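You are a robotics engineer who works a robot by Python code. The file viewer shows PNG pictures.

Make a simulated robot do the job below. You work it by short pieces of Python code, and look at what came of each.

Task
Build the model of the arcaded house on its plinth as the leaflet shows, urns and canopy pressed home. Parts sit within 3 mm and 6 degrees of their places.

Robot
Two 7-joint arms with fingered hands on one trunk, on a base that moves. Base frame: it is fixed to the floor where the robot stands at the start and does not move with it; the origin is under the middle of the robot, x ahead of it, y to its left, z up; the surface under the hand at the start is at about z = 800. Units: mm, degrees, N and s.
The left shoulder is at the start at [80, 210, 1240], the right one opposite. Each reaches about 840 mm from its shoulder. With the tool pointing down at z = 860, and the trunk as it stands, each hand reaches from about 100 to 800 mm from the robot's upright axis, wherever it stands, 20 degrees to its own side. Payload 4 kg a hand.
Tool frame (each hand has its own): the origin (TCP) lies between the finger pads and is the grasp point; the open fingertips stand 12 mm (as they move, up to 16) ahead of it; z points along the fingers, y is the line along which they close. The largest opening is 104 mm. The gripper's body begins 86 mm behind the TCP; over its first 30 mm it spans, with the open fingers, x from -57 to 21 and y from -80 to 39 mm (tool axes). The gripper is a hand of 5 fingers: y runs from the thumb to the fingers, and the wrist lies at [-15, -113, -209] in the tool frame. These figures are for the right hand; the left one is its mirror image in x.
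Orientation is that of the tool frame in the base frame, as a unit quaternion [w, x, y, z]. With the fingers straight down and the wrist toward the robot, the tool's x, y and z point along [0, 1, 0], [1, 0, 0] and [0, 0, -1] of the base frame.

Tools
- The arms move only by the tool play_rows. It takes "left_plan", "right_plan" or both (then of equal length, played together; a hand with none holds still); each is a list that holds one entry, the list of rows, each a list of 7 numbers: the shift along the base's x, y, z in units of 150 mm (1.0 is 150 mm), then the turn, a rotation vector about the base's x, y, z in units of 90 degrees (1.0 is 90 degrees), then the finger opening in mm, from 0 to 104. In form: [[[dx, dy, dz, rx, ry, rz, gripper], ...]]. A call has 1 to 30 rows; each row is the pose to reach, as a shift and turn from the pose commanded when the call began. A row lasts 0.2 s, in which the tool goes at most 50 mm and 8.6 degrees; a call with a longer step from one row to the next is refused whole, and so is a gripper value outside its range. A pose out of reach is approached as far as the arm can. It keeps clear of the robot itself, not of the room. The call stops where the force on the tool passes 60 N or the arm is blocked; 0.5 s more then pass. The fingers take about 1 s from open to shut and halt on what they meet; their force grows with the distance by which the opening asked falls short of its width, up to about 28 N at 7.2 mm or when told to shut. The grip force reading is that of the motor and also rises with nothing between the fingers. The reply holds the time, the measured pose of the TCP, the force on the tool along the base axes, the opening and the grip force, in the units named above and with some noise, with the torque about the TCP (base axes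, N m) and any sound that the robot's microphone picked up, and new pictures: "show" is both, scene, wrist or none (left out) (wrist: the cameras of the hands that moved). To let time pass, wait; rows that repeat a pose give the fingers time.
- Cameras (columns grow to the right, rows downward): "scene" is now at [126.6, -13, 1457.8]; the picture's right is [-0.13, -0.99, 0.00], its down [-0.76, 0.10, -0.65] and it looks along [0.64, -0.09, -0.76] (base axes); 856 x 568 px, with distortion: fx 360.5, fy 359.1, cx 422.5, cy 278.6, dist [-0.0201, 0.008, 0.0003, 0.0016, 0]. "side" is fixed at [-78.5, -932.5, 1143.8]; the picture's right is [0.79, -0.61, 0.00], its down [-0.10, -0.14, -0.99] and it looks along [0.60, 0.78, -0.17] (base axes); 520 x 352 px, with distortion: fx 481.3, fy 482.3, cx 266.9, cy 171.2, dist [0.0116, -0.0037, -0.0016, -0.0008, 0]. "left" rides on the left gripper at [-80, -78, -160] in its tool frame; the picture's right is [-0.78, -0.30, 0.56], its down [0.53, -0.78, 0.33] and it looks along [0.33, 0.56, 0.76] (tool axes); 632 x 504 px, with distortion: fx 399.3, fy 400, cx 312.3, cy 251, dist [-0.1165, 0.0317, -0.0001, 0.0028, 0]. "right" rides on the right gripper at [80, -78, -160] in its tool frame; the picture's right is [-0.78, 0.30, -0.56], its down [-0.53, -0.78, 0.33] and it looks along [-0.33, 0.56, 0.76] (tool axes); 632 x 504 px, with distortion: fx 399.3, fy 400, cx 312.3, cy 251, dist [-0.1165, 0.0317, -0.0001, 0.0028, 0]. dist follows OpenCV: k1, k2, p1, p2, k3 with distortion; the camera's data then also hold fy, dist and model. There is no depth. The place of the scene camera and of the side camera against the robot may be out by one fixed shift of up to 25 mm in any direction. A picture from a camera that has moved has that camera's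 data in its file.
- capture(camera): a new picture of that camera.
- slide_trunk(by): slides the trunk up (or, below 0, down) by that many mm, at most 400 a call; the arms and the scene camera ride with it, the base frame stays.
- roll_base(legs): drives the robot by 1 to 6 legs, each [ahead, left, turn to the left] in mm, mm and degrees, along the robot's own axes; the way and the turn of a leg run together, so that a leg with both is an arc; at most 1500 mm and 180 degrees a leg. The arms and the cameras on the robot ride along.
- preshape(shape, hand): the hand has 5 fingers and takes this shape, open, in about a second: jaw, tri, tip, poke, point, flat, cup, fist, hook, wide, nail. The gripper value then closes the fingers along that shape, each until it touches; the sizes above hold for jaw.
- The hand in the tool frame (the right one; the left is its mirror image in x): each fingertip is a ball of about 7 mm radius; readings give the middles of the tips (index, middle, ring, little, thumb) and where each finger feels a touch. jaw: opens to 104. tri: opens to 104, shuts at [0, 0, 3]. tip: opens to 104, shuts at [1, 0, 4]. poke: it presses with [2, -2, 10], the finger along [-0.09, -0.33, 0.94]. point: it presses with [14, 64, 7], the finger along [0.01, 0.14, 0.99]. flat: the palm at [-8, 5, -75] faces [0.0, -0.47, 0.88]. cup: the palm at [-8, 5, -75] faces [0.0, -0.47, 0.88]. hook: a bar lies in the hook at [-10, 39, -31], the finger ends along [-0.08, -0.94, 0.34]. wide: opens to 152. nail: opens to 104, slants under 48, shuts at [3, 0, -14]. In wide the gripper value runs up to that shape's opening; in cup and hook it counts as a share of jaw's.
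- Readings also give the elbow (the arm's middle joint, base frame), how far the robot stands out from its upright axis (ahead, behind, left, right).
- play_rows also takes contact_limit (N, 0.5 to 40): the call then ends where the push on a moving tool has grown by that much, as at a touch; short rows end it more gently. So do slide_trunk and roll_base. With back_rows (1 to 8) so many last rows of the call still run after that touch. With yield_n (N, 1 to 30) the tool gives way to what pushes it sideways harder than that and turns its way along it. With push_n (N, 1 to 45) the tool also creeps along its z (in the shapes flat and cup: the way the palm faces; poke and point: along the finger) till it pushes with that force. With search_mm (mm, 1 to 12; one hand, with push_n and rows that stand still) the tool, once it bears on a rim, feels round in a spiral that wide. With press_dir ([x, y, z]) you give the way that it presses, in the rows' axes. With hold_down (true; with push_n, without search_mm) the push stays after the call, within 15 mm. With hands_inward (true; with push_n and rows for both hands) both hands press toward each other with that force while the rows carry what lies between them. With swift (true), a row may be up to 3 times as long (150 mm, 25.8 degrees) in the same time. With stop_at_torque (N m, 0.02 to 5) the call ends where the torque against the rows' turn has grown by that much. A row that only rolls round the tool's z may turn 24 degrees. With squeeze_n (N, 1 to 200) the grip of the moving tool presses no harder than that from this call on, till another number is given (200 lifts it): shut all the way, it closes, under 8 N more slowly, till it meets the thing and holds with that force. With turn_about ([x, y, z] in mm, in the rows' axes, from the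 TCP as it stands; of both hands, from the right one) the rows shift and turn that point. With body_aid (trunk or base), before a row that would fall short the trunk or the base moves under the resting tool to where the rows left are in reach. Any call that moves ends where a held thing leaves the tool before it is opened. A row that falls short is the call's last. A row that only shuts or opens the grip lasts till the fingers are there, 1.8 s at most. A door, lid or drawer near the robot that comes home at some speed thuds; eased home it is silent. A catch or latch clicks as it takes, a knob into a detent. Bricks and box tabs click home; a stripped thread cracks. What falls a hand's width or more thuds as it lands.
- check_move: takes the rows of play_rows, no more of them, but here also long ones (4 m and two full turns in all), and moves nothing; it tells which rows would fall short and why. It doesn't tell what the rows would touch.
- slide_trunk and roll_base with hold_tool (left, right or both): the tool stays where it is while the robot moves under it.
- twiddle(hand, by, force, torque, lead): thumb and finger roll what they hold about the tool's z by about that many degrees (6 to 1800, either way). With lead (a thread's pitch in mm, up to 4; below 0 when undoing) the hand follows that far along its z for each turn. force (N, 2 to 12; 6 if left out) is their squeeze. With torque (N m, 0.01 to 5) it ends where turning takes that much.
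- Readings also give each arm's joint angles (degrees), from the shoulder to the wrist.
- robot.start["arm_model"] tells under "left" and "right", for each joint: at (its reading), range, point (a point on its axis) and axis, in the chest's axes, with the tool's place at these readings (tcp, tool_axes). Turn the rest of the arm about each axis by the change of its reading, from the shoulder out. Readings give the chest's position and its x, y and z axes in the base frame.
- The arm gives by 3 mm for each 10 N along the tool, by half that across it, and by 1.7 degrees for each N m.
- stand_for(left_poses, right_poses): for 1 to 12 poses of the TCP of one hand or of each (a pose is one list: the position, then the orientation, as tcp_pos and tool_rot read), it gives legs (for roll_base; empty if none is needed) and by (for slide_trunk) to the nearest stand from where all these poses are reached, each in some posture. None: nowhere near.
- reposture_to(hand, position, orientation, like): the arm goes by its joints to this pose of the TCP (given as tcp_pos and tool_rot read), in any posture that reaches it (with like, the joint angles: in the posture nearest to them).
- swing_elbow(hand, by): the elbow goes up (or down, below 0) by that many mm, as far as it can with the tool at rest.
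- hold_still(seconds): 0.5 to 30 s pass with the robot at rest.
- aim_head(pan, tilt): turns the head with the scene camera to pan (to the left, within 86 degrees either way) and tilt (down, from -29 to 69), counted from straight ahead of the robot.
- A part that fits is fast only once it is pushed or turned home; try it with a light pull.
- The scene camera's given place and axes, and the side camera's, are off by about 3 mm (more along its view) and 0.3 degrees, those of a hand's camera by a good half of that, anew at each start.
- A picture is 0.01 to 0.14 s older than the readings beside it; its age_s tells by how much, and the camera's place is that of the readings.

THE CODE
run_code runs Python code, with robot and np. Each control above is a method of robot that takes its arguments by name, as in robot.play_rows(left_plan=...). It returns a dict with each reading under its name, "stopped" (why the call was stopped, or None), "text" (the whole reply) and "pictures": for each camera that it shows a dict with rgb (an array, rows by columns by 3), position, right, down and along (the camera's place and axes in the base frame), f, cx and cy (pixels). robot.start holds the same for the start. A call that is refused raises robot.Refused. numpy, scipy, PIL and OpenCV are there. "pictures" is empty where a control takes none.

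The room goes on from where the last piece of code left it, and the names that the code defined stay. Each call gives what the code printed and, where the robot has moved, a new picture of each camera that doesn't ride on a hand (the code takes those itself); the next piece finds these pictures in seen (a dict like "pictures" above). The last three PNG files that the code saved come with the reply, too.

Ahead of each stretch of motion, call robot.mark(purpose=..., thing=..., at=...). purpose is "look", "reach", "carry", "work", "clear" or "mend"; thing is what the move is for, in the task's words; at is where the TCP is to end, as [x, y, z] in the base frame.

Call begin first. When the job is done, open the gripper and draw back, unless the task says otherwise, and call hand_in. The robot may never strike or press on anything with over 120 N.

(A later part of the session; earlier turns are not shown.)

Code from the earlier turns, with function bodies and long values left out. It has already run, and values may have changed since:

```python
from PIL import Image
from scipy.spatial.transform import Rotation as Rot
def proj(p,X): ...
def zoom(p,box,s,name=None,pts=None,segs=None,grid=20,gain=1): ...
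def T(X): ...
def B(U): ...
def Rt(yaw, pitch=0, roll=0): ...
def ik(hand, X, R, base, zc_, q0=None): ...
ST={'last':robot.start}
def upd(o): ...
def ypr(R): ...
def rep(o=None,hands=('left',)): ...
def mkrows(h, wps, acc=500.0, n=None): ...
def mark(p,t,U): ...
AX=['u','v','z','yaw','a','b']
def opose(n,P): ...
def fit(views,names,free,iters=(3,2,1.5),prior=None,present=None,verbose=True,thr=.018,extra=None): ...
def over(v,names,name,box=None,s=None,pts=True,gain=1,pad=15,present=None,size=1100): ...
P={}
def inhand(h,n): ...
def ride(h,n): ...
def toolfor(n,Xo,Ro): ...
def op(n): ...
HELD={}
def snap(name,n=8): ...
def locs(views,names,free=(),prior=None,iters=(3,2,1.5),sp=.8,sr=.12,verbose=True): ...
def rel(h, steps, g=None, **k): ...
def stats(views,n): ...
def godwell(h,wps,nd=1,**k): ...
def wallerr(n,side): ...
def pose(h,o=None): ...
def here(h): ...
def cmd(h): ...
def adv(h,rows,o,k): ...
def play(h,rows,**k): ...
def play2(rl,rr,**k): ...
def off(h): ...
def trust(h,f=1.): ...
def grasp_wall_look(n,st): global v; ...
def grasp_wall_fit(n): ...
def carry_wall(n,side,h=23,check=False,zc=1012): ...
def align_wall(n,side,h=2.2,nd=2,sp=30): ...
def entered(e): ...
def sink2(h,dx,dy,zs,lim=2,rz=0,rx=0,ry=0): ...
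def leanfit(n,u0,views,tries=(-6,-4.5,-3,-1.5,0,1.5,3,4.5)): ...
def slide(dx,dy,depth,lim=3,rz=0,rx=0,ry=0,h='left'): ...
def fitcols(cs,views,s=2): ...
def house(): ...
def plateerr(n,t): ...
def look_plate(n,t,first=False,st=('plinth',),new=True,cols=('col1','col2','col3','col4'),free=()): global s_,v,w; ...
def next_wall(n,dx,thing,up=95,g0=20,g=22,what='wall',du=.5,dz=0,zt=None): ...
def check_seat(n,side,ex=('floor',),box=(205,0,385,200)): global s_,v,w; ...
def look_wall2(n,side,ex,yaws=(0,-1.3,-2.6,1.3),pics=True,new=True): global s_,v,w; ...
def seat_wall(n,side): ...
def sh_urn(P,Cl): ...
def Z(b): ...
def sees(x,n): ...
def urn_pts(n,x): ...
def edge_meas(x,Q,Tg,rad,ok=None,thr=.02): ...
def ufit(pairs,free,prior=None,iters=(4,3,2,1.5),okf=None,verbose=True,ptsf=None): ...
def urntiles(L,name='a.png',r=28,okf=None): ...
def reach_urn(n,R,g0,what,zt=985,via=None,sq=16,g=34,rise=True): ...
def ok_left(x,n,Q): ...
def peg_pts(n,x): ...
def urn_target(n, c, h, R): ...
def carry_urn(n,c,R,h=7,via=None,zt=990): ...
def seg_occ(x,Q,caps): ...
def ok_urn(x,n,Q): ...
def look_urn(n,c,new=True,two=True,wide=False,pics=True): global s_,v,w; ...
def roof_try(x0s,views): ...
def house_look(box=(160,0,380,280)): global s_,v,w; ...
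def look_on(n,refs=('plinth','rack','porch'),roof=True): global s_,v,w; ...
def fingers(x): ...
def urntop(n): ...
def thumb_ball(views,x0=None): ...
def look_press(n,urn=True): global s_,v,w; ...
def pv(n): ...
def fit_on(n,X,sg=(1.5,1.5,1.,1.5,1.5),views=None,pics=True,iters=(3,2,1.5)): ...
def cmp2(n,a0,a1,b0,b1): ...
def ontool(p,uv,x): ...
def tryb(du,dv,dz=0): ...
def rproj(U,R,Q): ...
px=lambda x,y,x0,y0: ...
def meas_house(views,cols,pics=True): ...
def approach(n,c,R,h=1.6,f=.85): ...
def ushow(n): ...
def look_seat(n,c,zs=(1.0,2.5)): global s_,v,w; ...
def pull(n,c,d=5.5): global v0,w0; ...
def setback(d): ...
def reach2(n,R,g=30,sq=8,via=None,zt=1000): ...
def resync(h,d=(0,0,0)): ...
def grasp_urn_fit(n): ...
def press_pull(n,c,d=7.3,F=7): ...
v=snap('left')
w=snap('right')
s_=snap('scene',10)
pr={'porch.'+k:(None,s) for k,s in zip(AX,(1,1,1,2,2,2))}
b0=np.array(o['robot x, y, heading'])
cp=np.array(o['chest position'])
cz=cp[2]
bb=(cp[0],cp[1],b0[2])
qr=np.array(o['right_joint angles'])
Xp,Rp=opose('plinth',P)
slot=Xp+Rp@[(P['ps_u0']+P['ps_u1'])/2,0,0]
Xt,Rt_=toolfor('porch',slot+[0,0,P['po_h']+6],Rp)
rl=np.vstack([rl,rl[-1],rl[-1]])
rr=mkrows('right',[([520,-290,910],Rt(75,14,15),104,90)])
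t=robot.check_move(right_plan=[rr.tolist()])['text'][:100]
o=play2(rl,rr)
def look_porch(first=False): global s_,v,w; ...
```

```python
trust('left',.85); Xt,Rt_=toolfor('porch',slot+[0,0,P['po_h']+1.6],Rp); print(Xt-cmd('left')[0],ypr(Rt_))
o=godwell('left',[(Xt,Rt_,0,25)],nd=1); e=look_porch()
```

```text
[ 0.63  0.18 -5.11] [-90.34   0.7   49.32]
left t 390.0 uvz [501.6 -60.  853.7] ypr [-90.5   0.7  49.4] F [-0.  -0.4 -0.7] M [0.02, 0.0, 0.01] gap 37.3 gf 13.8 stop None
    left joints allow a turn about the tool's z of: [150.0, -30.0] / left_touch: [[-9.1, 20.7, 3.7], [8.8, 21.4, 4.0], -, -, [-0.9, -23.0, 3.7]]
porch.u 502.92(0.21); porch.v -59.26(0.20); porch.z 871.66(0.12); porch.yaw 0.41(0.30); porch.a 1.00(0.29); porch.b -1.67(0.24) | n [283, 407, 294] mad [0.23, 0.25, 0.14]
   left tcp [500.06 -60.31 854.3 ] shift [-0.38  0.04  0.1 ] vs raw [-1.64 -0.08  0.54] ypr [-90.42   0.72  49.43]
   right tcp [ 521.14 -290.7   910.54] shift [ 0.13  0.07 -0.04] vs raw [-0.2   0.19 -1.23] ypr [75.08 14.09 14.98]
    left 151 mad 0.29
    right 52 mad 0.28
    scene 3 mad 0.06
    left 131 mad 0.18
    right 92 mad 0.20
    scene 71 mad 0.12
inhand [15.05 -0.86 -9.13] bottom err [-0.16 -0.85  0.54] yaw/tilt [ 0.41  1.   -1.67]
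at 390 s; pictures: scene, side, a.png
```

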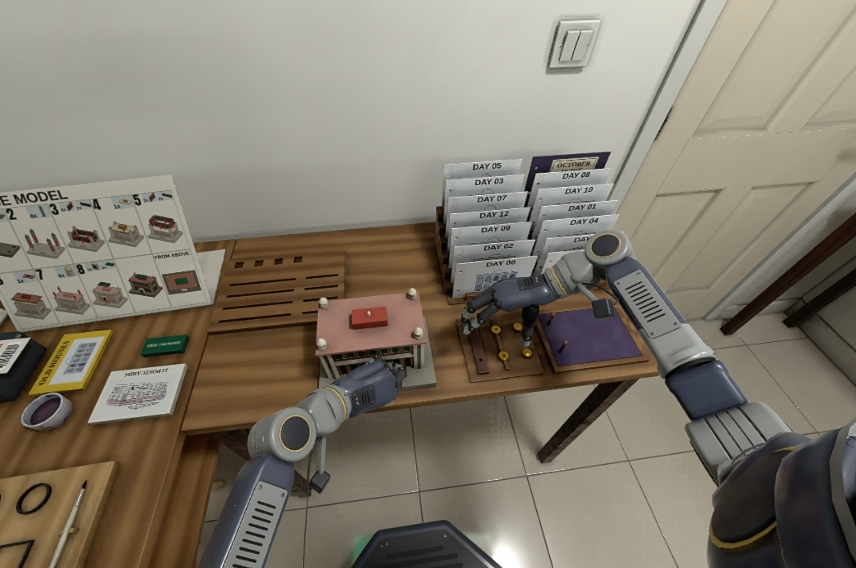

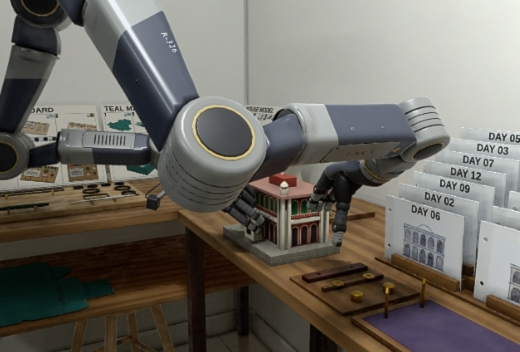

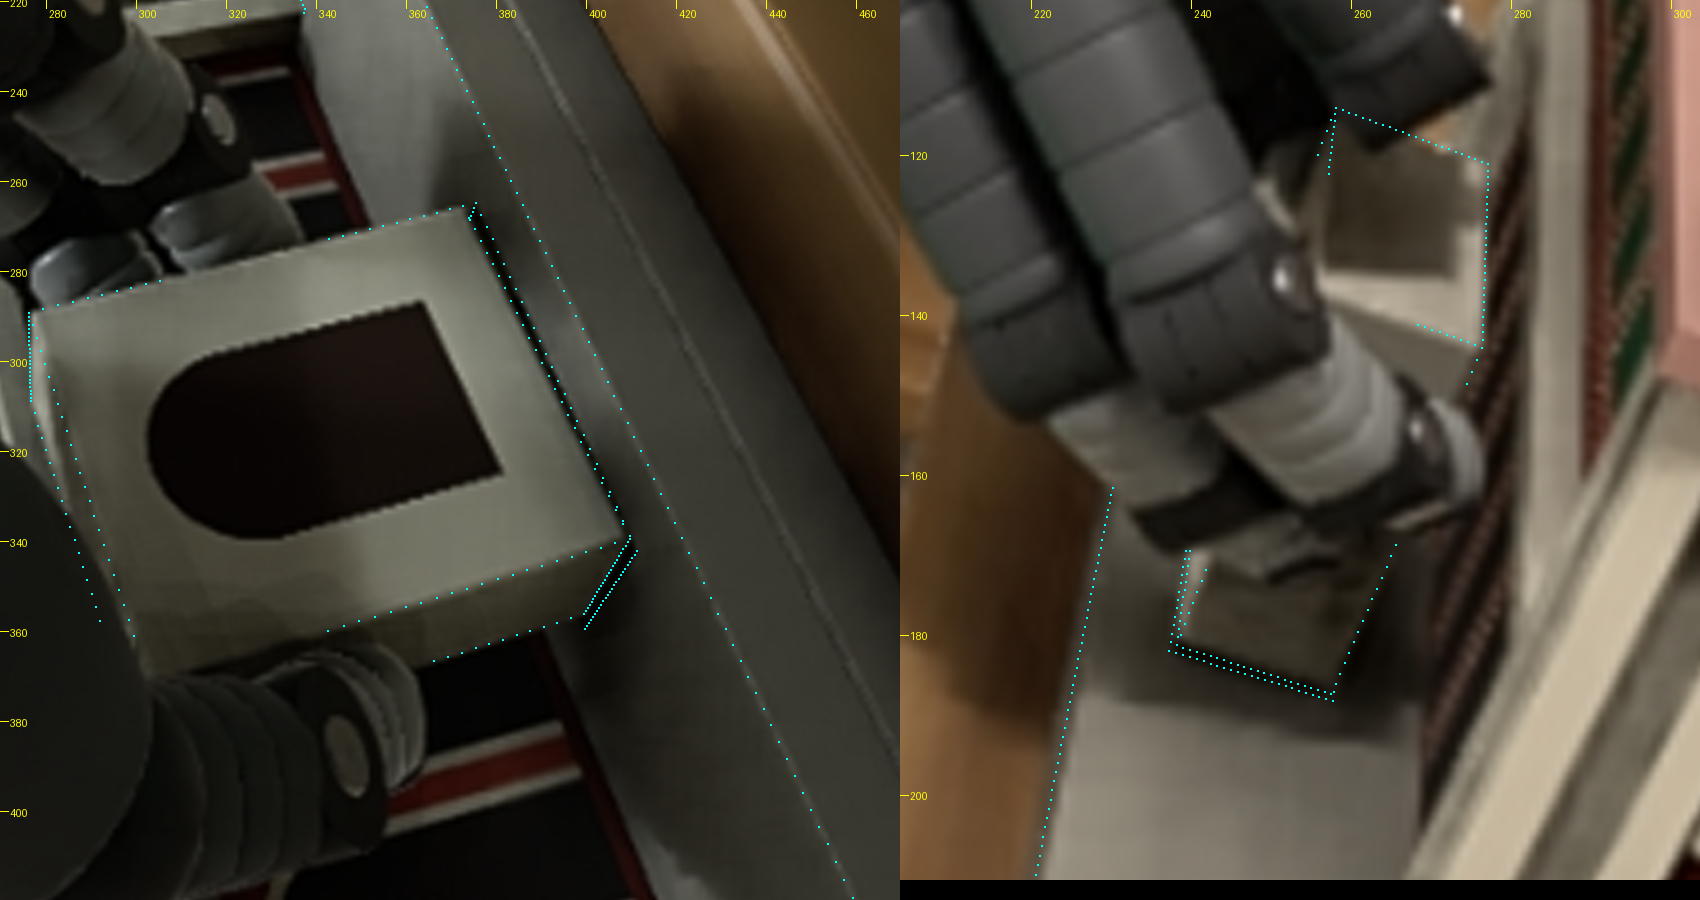

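```python
trust('left',1.); Xt,Rt_=toolfor('porch',slot+[0,0,P['po_h']+.7],Rp); X0,R0=cmd('left'); d=Xt-X0; rv=T(np.degrees(Rot.from_matrix(Rt_@R0.T).as_rotvec())); print(d,rv)
# take 70 % of the turn, about the foot
rv*=.7; Xb=op('porch')[:3]+opose('porch',P)[1]@[0,0,-P['po_h']]; d=(slot+[0,0,.7])+Rot.from_rotvec(np.radians(rv)).apply(X0-Xb)-X0; print(d,rv)
mark('work','porch',Xt-[0,0,10.7])
o=rel('left',[(d[0],d[1],d[2]-z,*rv) for z in (0,0.8,2.2,4,4)],contact_limit=3); e=look_porch()
```

```text
[-0.44 -0.14  0.12] [ 1.67 -0.99 -0.46]
[-0.26  0.15  0.14] [ 1.17 -0.69 -0.32]
left t 391.6 uvz [499.7 -60.8 853.4] ypr [-90.5  -0.3  50.1] F [0.4 1.  0. ] M [-0.0, -0.05, 0.0] gap 36.7 gf 13.7 stop stopped in row 5 (left hand): the force on the tool changed by as much as was asked; the commanded pose now lies on the row's line, as far along as the tool got
    left joints allow a turn about the tool's z of: [150.0, -30.0] / stopped in row 5 (left hand): the force on the tool changed by as much as was asked; the commanded pose now lies on the row's line, as far along as the tool got / left_touch: [[-8.6, 21.3, 3.6], [8.6, 21.0, 3.5], -, -, [1.3, -23.4, 2.4]]
porch.u 502.56(0.23); porch.v -59.75(0.24); porch.z 870.47(0.14); porch.yaw -0.24(0.34); porch.a -0.21(0.35); porch.b 0.77(0.22) | n [248, 393, 296] mad [0.13, 0.24, 0.15]
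   left tcp [500.55 -60.5  852.66] shift [-0.03  0.1   0.03] vs raw [-0.08  0.54 -0.63] ypr [-90.55  -0.41  50.03]
   right tcp [ 521.18 -290.68  910.55] shift [0.1  0.   0.02] vs raw [-0.12  0.21 -1.28] ypr [75.1  14.08 14.96]
    left 123 mad 0.16
    right 43 mad 0.26
    scene 5 mad 0.40
    left 124 mad 0.12
    right 85 mad 0.17
    scene 71 mad 0.11
inhand [14.93 -0.89 -9.9 ] bottom err [ 0.57  0.87 -0.67] yaw/tilt [-0.24 -0.21  0.77]
at 392 s; pictures: scene, side, a.png
```

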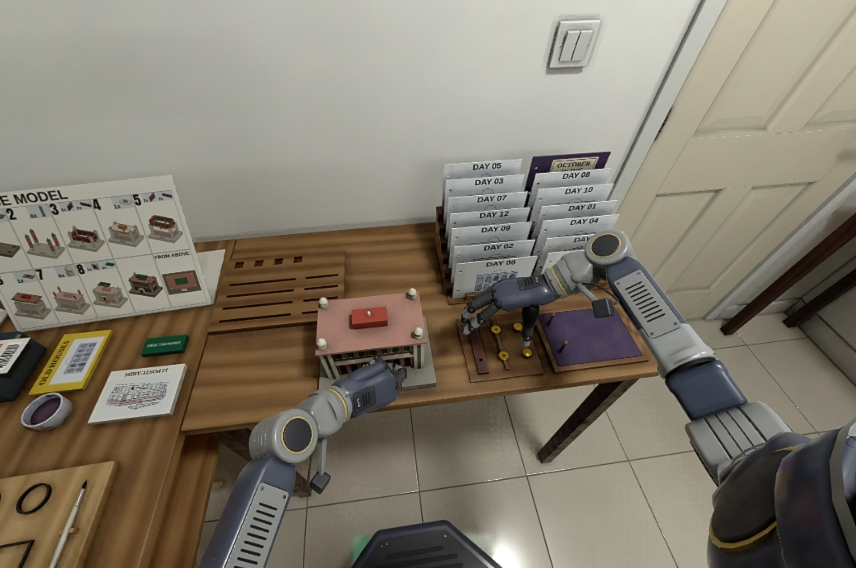

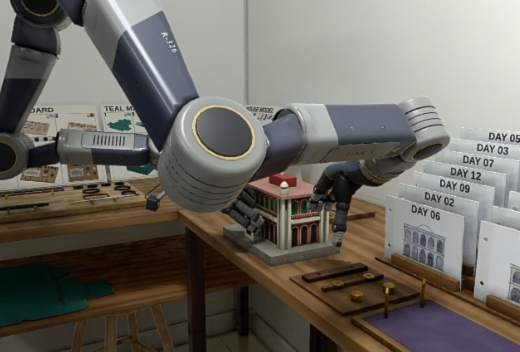

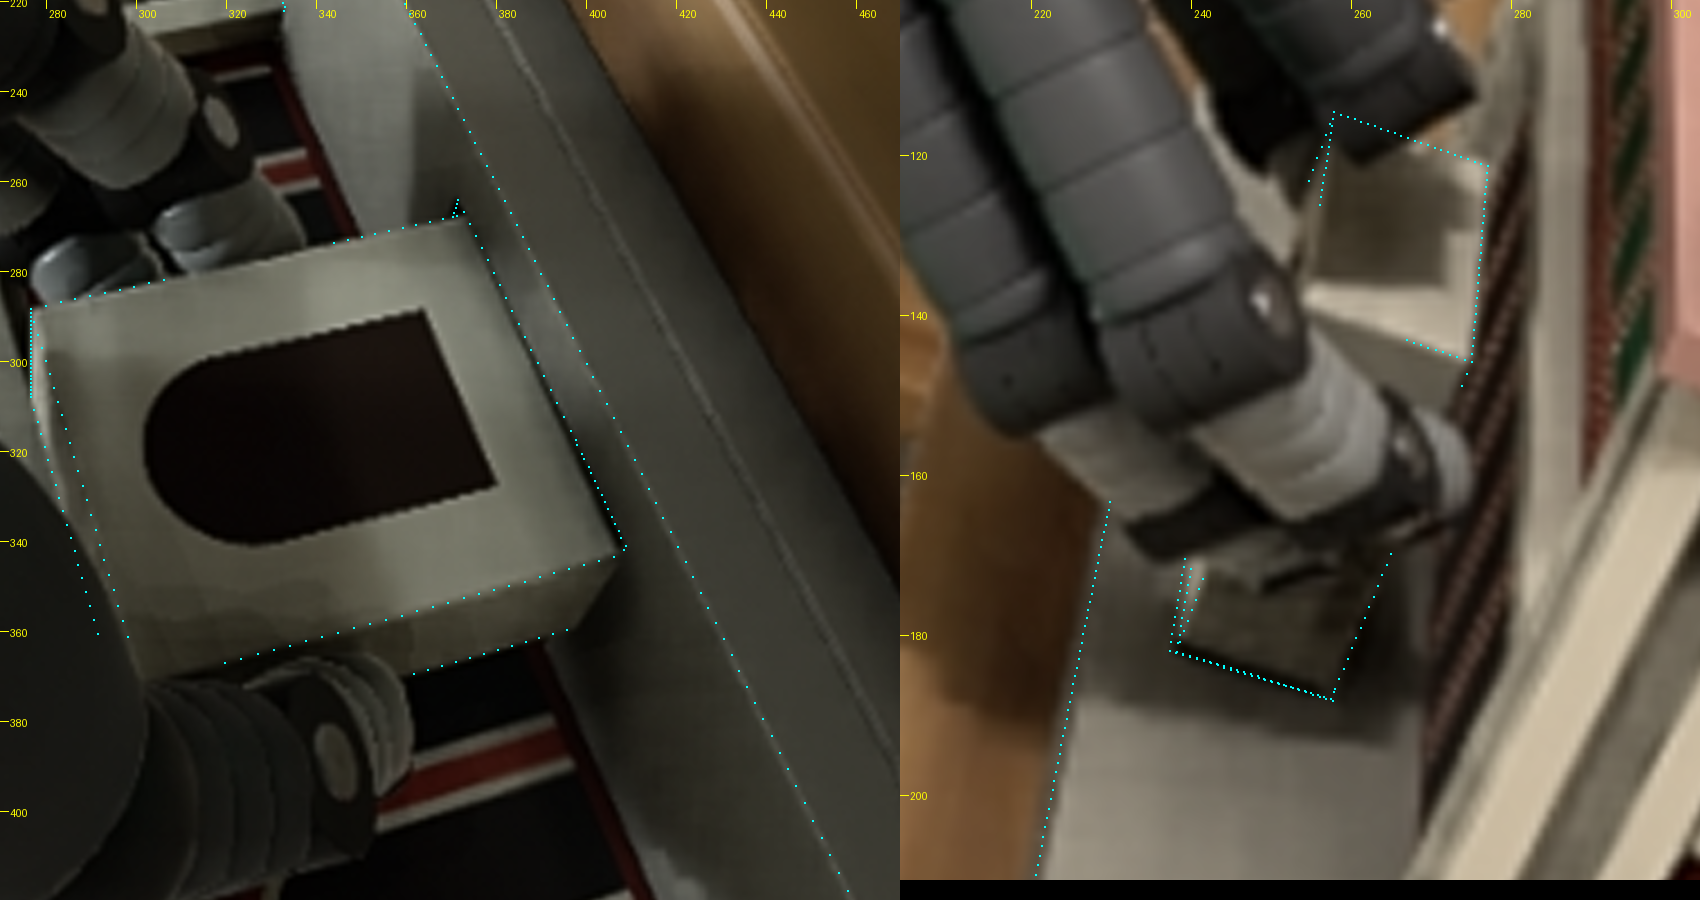

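```python
o=rel('left',[(-.3,-.5,.3),(-.5,-.9,0),(-.5,-.9,-1.2),(-.5,-.9,-2.6),(-.5,-.9,-4),(-.5,-.9,-4)],contact_limit=2.5); e=look_porch()
```

```text
left t 392.9 uvz [500.7 -62.9 849.3] ypr [-90.5  -0.3  50.1] F [-0.1  0.3  0.6] M [0.01, 0.0, 0.0] gap 37.2 gf 14.0 stop None
    left joints allow a turn about the tool's z of: [150.0, -30.0] / left_touch: [[-8.4, 21.2, 4.4], [9.0, 20.6, 3.9], -, -, [-0.2, -22.2, 3.0]]
porch.u 501.91(0.22); porch.v -60.93(0.23); porch.z 866.62(0.13); porch.yaw 0.02(0.39); porch.a -1.03(0.33); porch.b 0.33(0.24) | n [244, 406, 296] mad [0.18, 0.21, 0.15]
   left tcp [500.18 -61.82 849.08] shift [ 0.18 -0.25 -0.07] vs raw [-0.76  0.53  0.02] ypr [-90.63  -0.42  50.08]
   right tcp [ 521.19 -290.46  910.59] shift [ 0.04  0.05 -0.02] vs raw [-0.12  0.24 -1.22] ypr [75.12 14.08 14.95]
    left 107 mad 0.18
    right 44 mad 0.21
    scene 5 mad 0.55
    left 136 mad 0.18
    right 100 mad 0.14
    scene 71 mad 0.13
inhand [14.54 -1.03 -9.93] bottom err [ 0.66 -0.71 -4.52] yaw/tilt [ 0.02 -1.03  0.33]
at 393 s; pictures: scene, side, a.png
```

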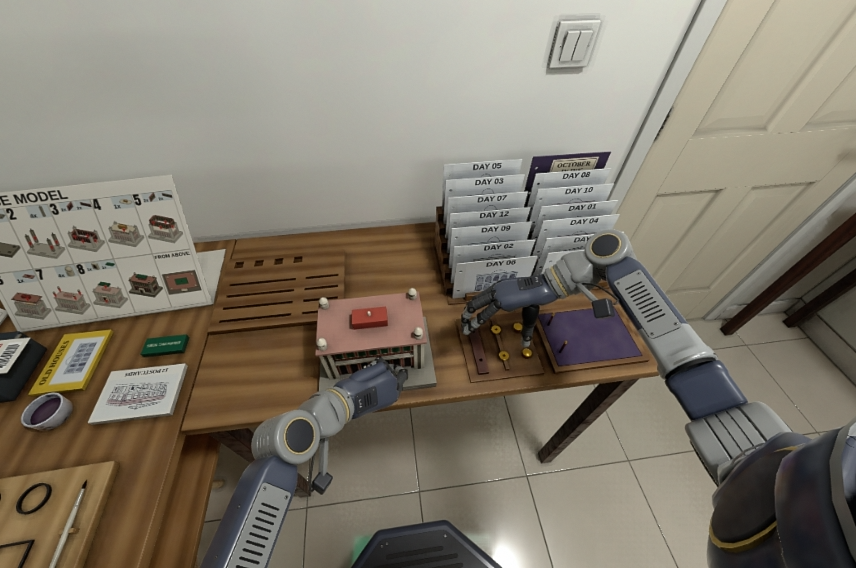

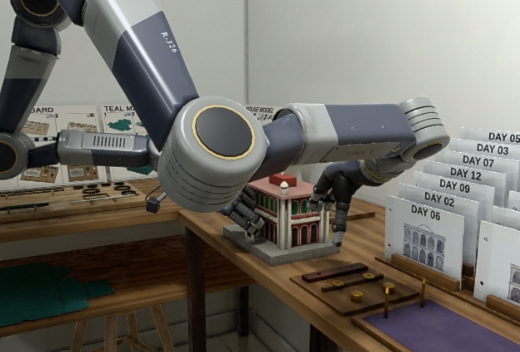

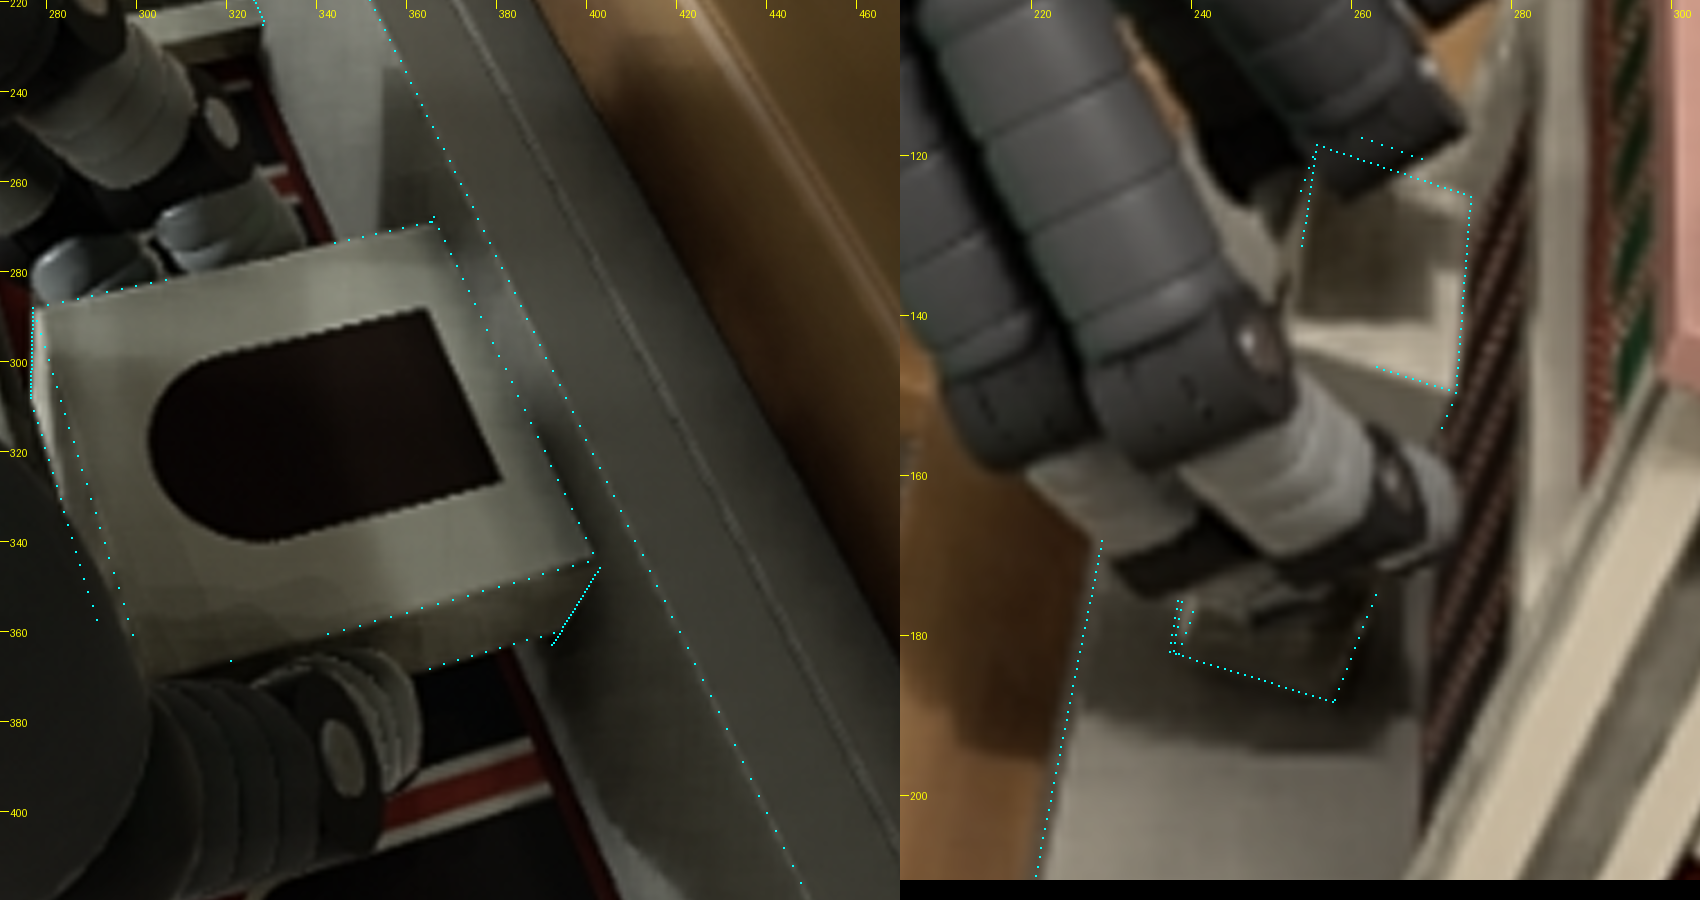

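```python
o=rel('left',[(0,.3,-2),(0,.5,-4.2),(0,.5,-6),(0,.5,-7.5),(0,.5,-7.5)],contact_limit=3); e=look_porch()
```

```text
left t 394.4 uvz [501.2 -61.  844.9] ypr [-90.6  -0.4  50.1] F [-0.1  0.4  0. ] M [-0.02, -0.01, 0.01] gap 37.2 gf 14.0 stop stopped in row 5 (left hand): the force on the tool changed by as much as was asked; the commanded pose now lies on the row's line, as far along as the tool got
    left joints allow a turn about the tool's z of: [150.0, -20.0] / stopped in row 5 (left hand): the force on the tool changed by as much as was asked; the commanded pose now lies on the row's line, as far along as the tool got / left_touch: [[-7.9, 20.5, 4.7], [9.4, 21.0, 3.7], -, -, [0.0, -23.9, 3.2]]
porch.u 502.50(0.25); porch.v -60.27(0.24); porch.z 860.92(0.16); porch.yaw 0.25(0.45); porch.a -0.58(0.36); porch.b -0.18(0.27) | n [230, 403, 297] mad [0.22, 0.23, 0.17]
   left tcp [500.49 -61.1  843.45] shift [ 0.15 -0.   -0.05] vs raw [-0.71  0.5  -0.62] ypr [-90.56  -0.39  50.08]
   right tcp [ 521.26 -290.76  910.42] shift [ 0.04  0.02 -0.  ] vs raw [-0.1   0.27 -1.3 ] ypr [75.1  14.09 14.97]
    left 94 mad 0.17
    right 42 mad 0.24
    scene 4 mad 0.42
    left 136 mad 0.24
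    right 95 mad 0.18
    scene 75 mad 0.16
inhand [14.67 -0.96 -9.68] bottom err [  0.83  -0.51 -10.23] yaw/tilt [ 0.25 -0.58 -0.18]
at 394 s; pictures: scene, side, a.png
```

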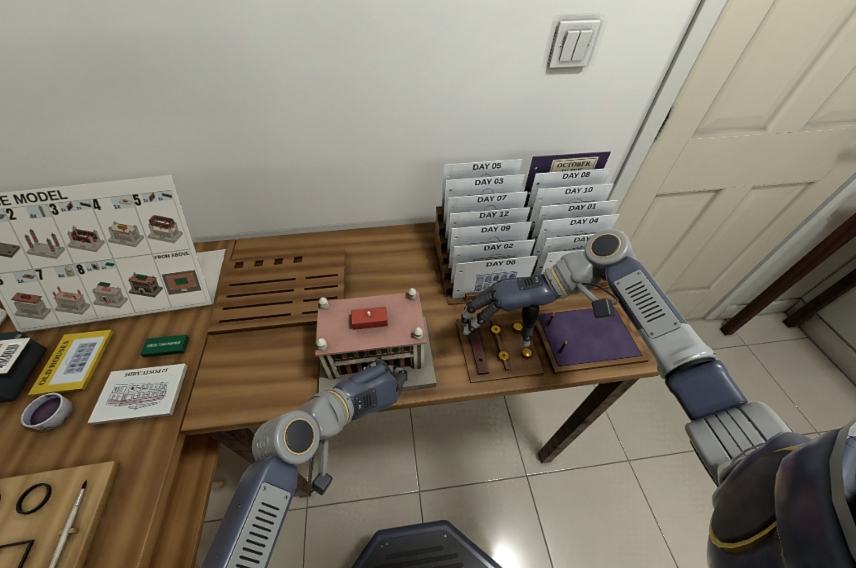

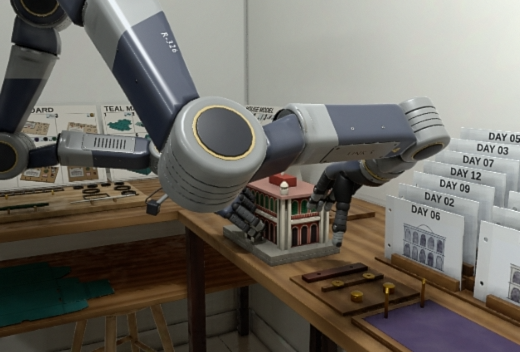

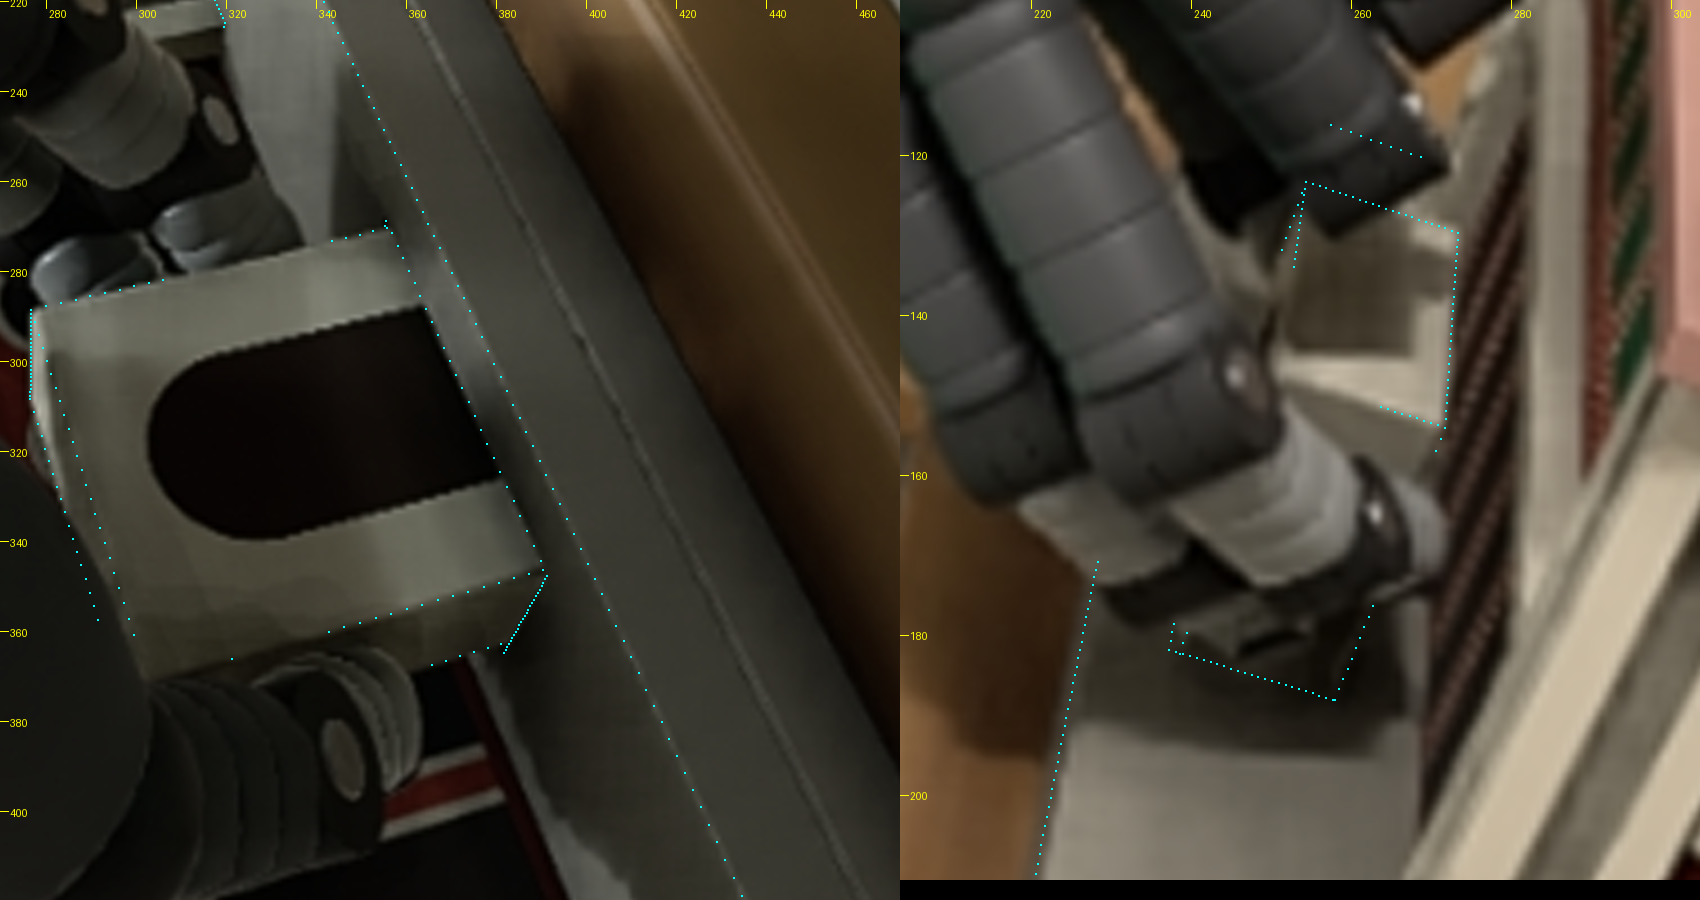

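```python
HELD.pop('porch',None); resync('left'); trust('right')
X0,R0=cmd('left'); RL=Rt(-35,0,8); mark('clear','porch',[425,-40,905])
o=play('left',[[0,0,0,0,0,0,62]]); rep(o)
rl=mkrows('left',[(X0+[-34,0,16],R0,62,90,10),([425,-40,905],RL,62,190)])
rr=mkrows('right',[([400,-330,1015],Rt(75,14,15),104,130)])
t=robot.check_move(left_plan=[rl.tolist()])['text'][:300]; print(len(rl),t); assert t.startswith('every')
t=robot.check_move(right_plan=[rr.tolist()])['text'][:300]; print(len(rr),t); assert t.startswith('every')
o=play2(rl,rr); print(o['left_joint angles'],o['left_elbow'],o['right_joint angles'],o['stands out'])
v=snap('left'); w=snap('right'); s_=snap('scene',10)
Image.fromarray(v['rgb']).save('a.png'); Image.fromarray(w['rgb']).save('b.png')
```

```text
left t 395.9 uvz [501.1 -61.4 844.4] ypr [-90.6  -0.4  50.1] F [ 0.2  0.3 -0.2] M [0.03, 0.05, -0.02] gap 62.9 gf 0.1 stop None
    left joints allow a turn about the tool's z of: [150.0, -20.0] / left_mean force: [0.01, -0.13, 0.41]
14 every row is in reach
left fingertips at the last pose, as now bent (base frame): [[433.0, -143.0, 899.0], [446.0, -131.0, 902.0], [419.0, -94.0, 964.0], [425.0, -85.0, 971.0], [385.0, -83.0, 902.0]]
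8 every row is in reach
right fingertips at the last pose, as now bent (base frame): [[355.0, -339.0, 1029.0], [371.0, -343.0, 1024.0], [387.0, -351.0, 1023.0], [402.0, -364.0, 1037.0], [314.0, -444.0, 1000.0]]
left t 399.2 uvz [426.5 -39.9 904.6] ypr [-35.1   0.1   8.3] F [-0.5  0.3  0. ] M [0.0, -0.01, 0.0] gap 62.7 gf 0.0 stop None
right t 399.2 uvz [ 399.4 -331.1 1017. ] ypr [75.1 14.  14.8] F [ 0.4 -0.1 -0.1] M [0.02, 0.0, 0.01] gap 103.5 gf 0.0 stop None
    left joints allow a turn about the tool's z of: [230.0, -60.0] / right joints allow a turn about the tool's z of: [200.0, -140.0]
[14.0, -14.0, -37.6, 119.4, -6.0, -70.2, -18.1] [75.7, 91.0, 1000.1] [86.3, 45.2, -73.9, 100.4, 100.3, -101.1, -56.9] [421.0, 270.0, 287.0, 489.0]
at 399 s; pictures: scene, side, a.png, b.png
```

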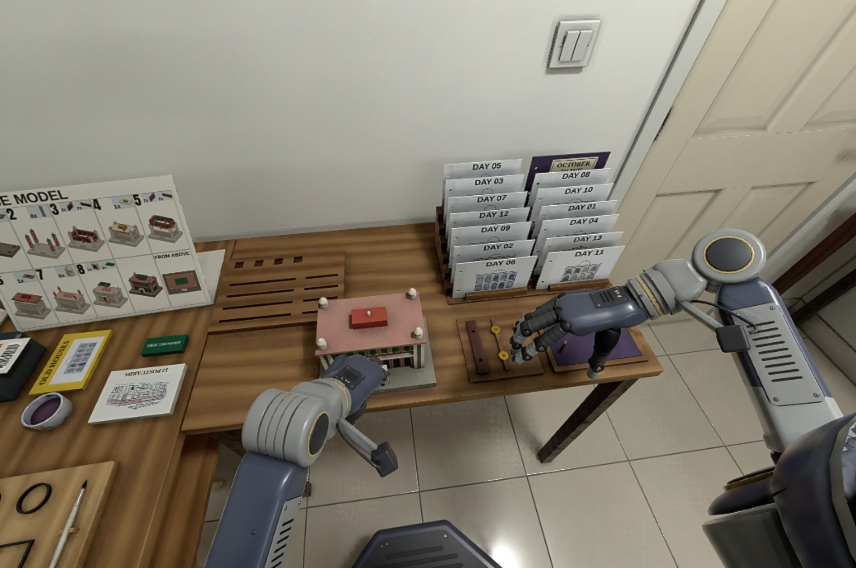

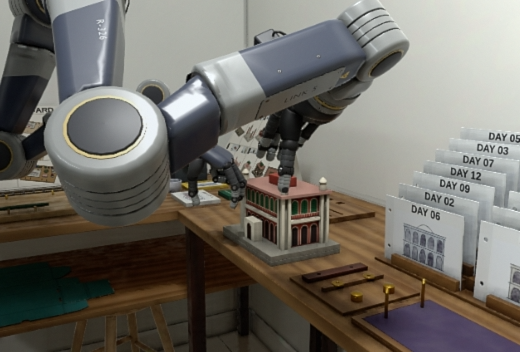

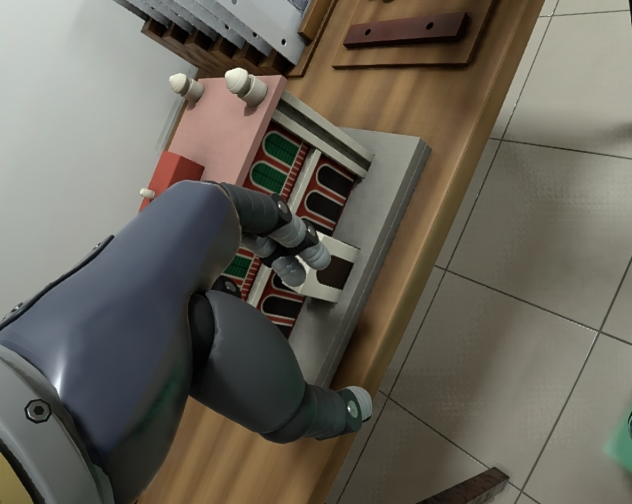

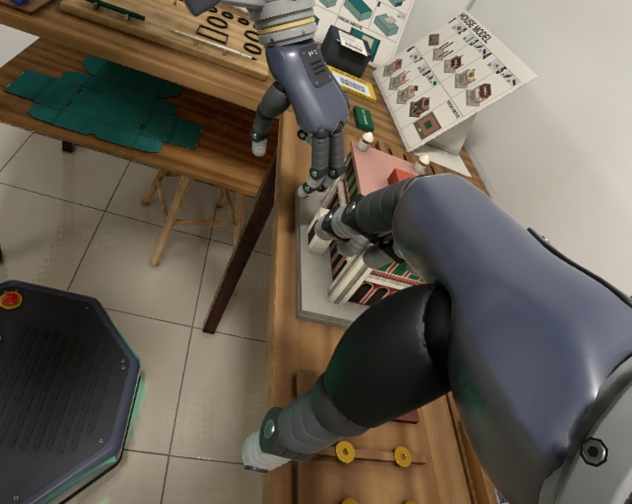

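```python
robot.mark(purpose='look',thing='canopy',at=[float(x) for x in B([75,265,905])])
o=upd(robot.roll_base(legs=[[0,0,85]])); rep(o,('left','right')); print(o['robot x, y, heading'],o['chest position'],o['stands out'])
resync('left'); resync('right')
v=snap('left'); w=snap('right'); s_=snap('scene',10)
zoom(s_,(0,0,856,568),2,'a.png',grid=50); Image.fromarray(w['rgb']).save('b.png'); Image.fromarray(v['rgb']).save('c.png')
```

```text
left t 403.1 uvz [ 51.7 266.  904.6] ypr [48.8  0.2  8.2] F [ 0.7 -0.3  0.5] M [-0.02, 0.02, 0.01] gap 62.7 gf 0.1 stop None
right t 403.1 uvz [ 338.3  209.  1016.4] ypr [159.1  14.   14.8] F [0.6 0.2 0.9] M [0.01, 0.0, -0.01] gap 103.5 gf 0.1 stop None
[51.4, -103.3, 74.5] [54.3, -103.7, 1288.6] [421.0, 270.0, 287.0, 489.0]
at 403 s; pictures: scene, side, a.png, b.png, c.png
```

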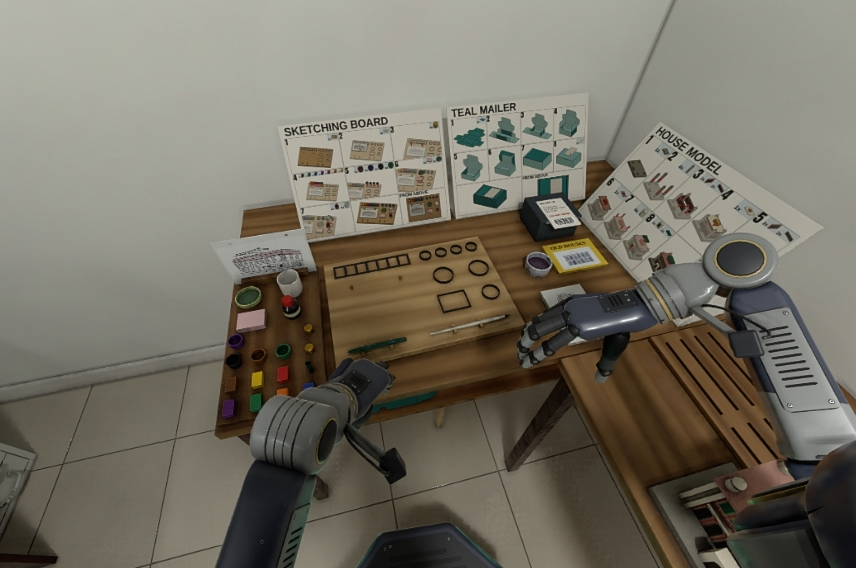

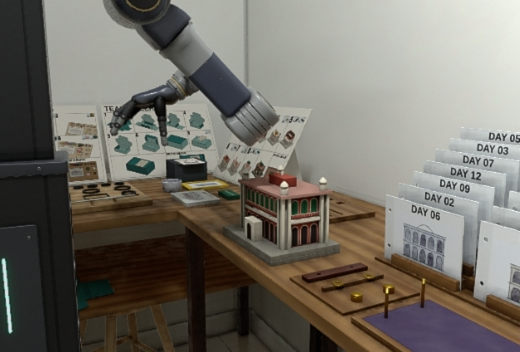

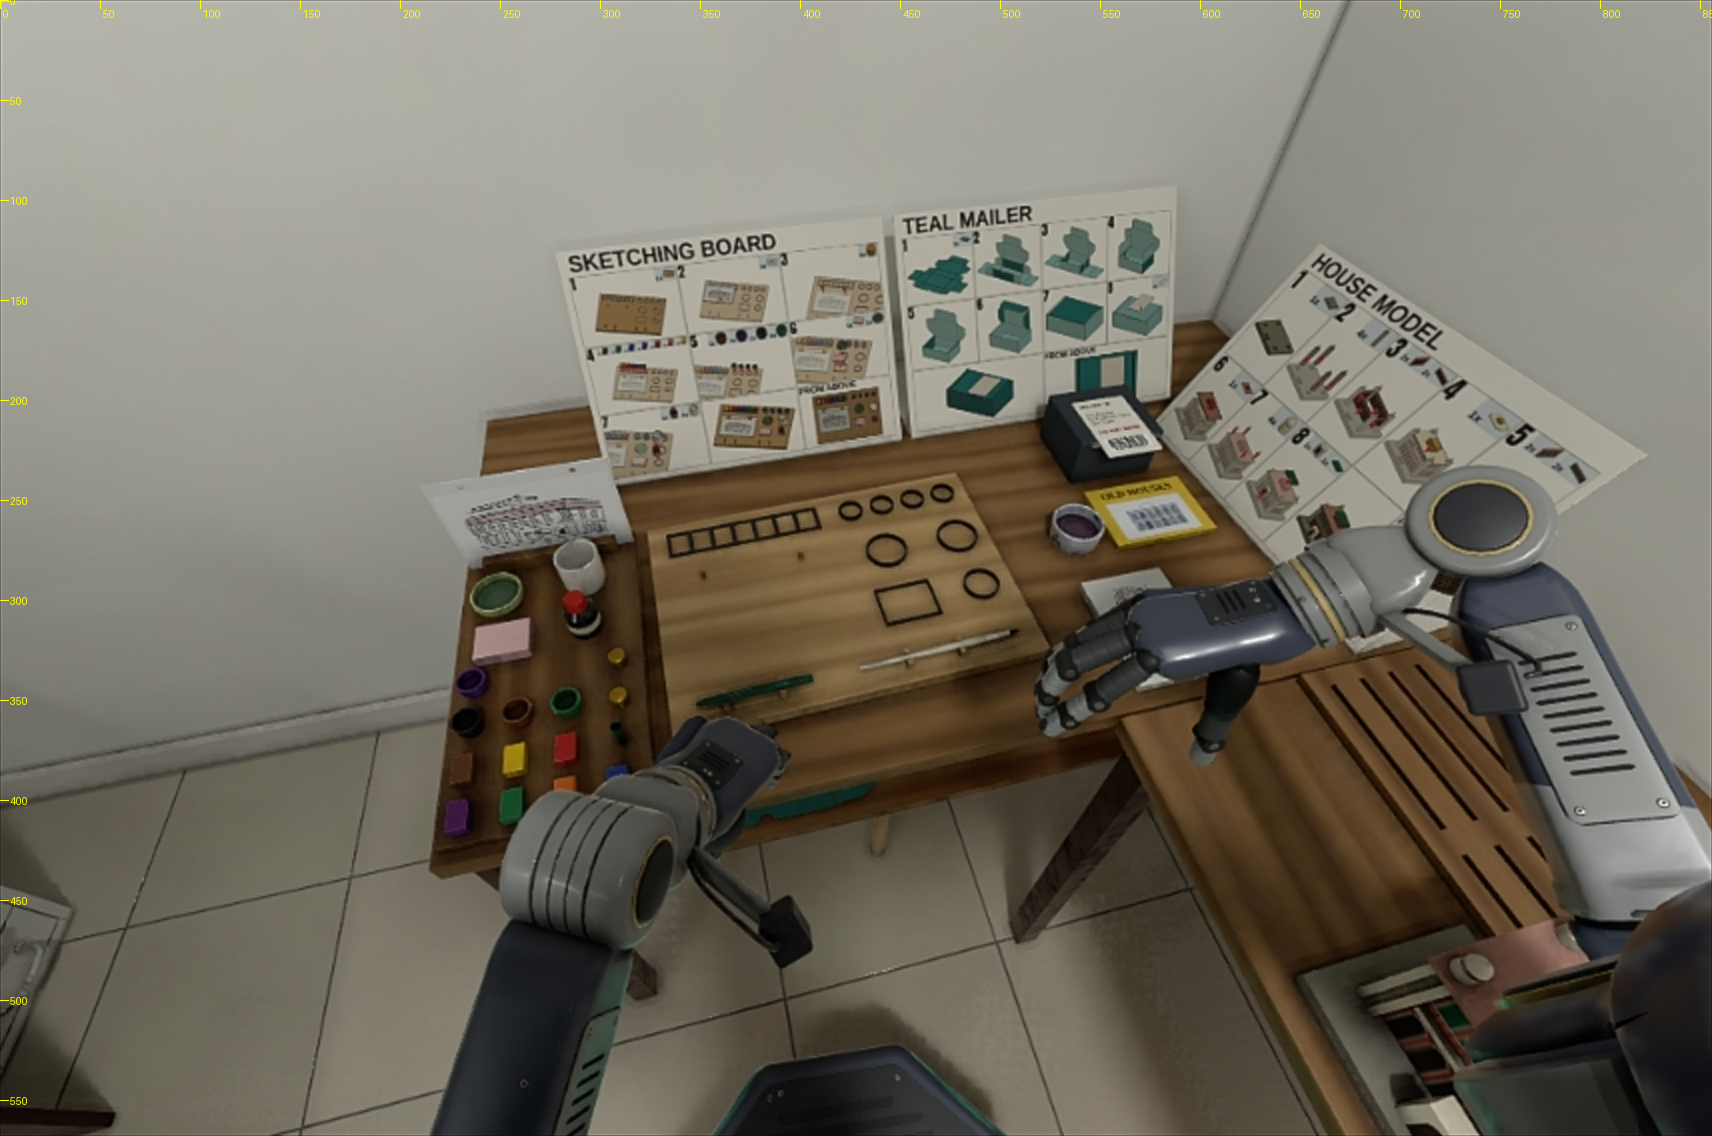

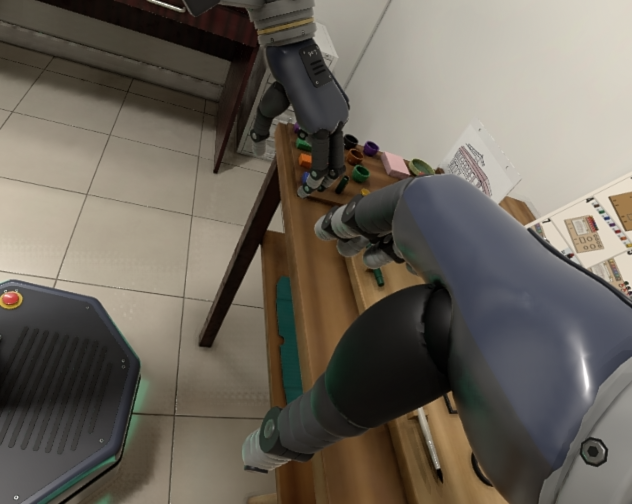

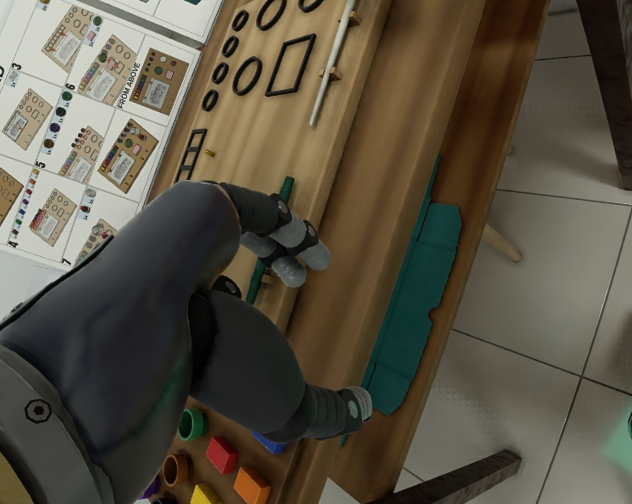

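```python
o=upd(robot.aim_head(pan=72,tilt=22)); sb=snap('scene',12); print(sb['position'],sb['along'])
zoom(sb,(0,0,856,568),2,'a.png',grid=50,gain=1.2)
```

```text
[ -32.6   -17.86 1542.99] [-0.85  0.38 -0.37]
at 405 s; pictures: scene, side, a.png
```

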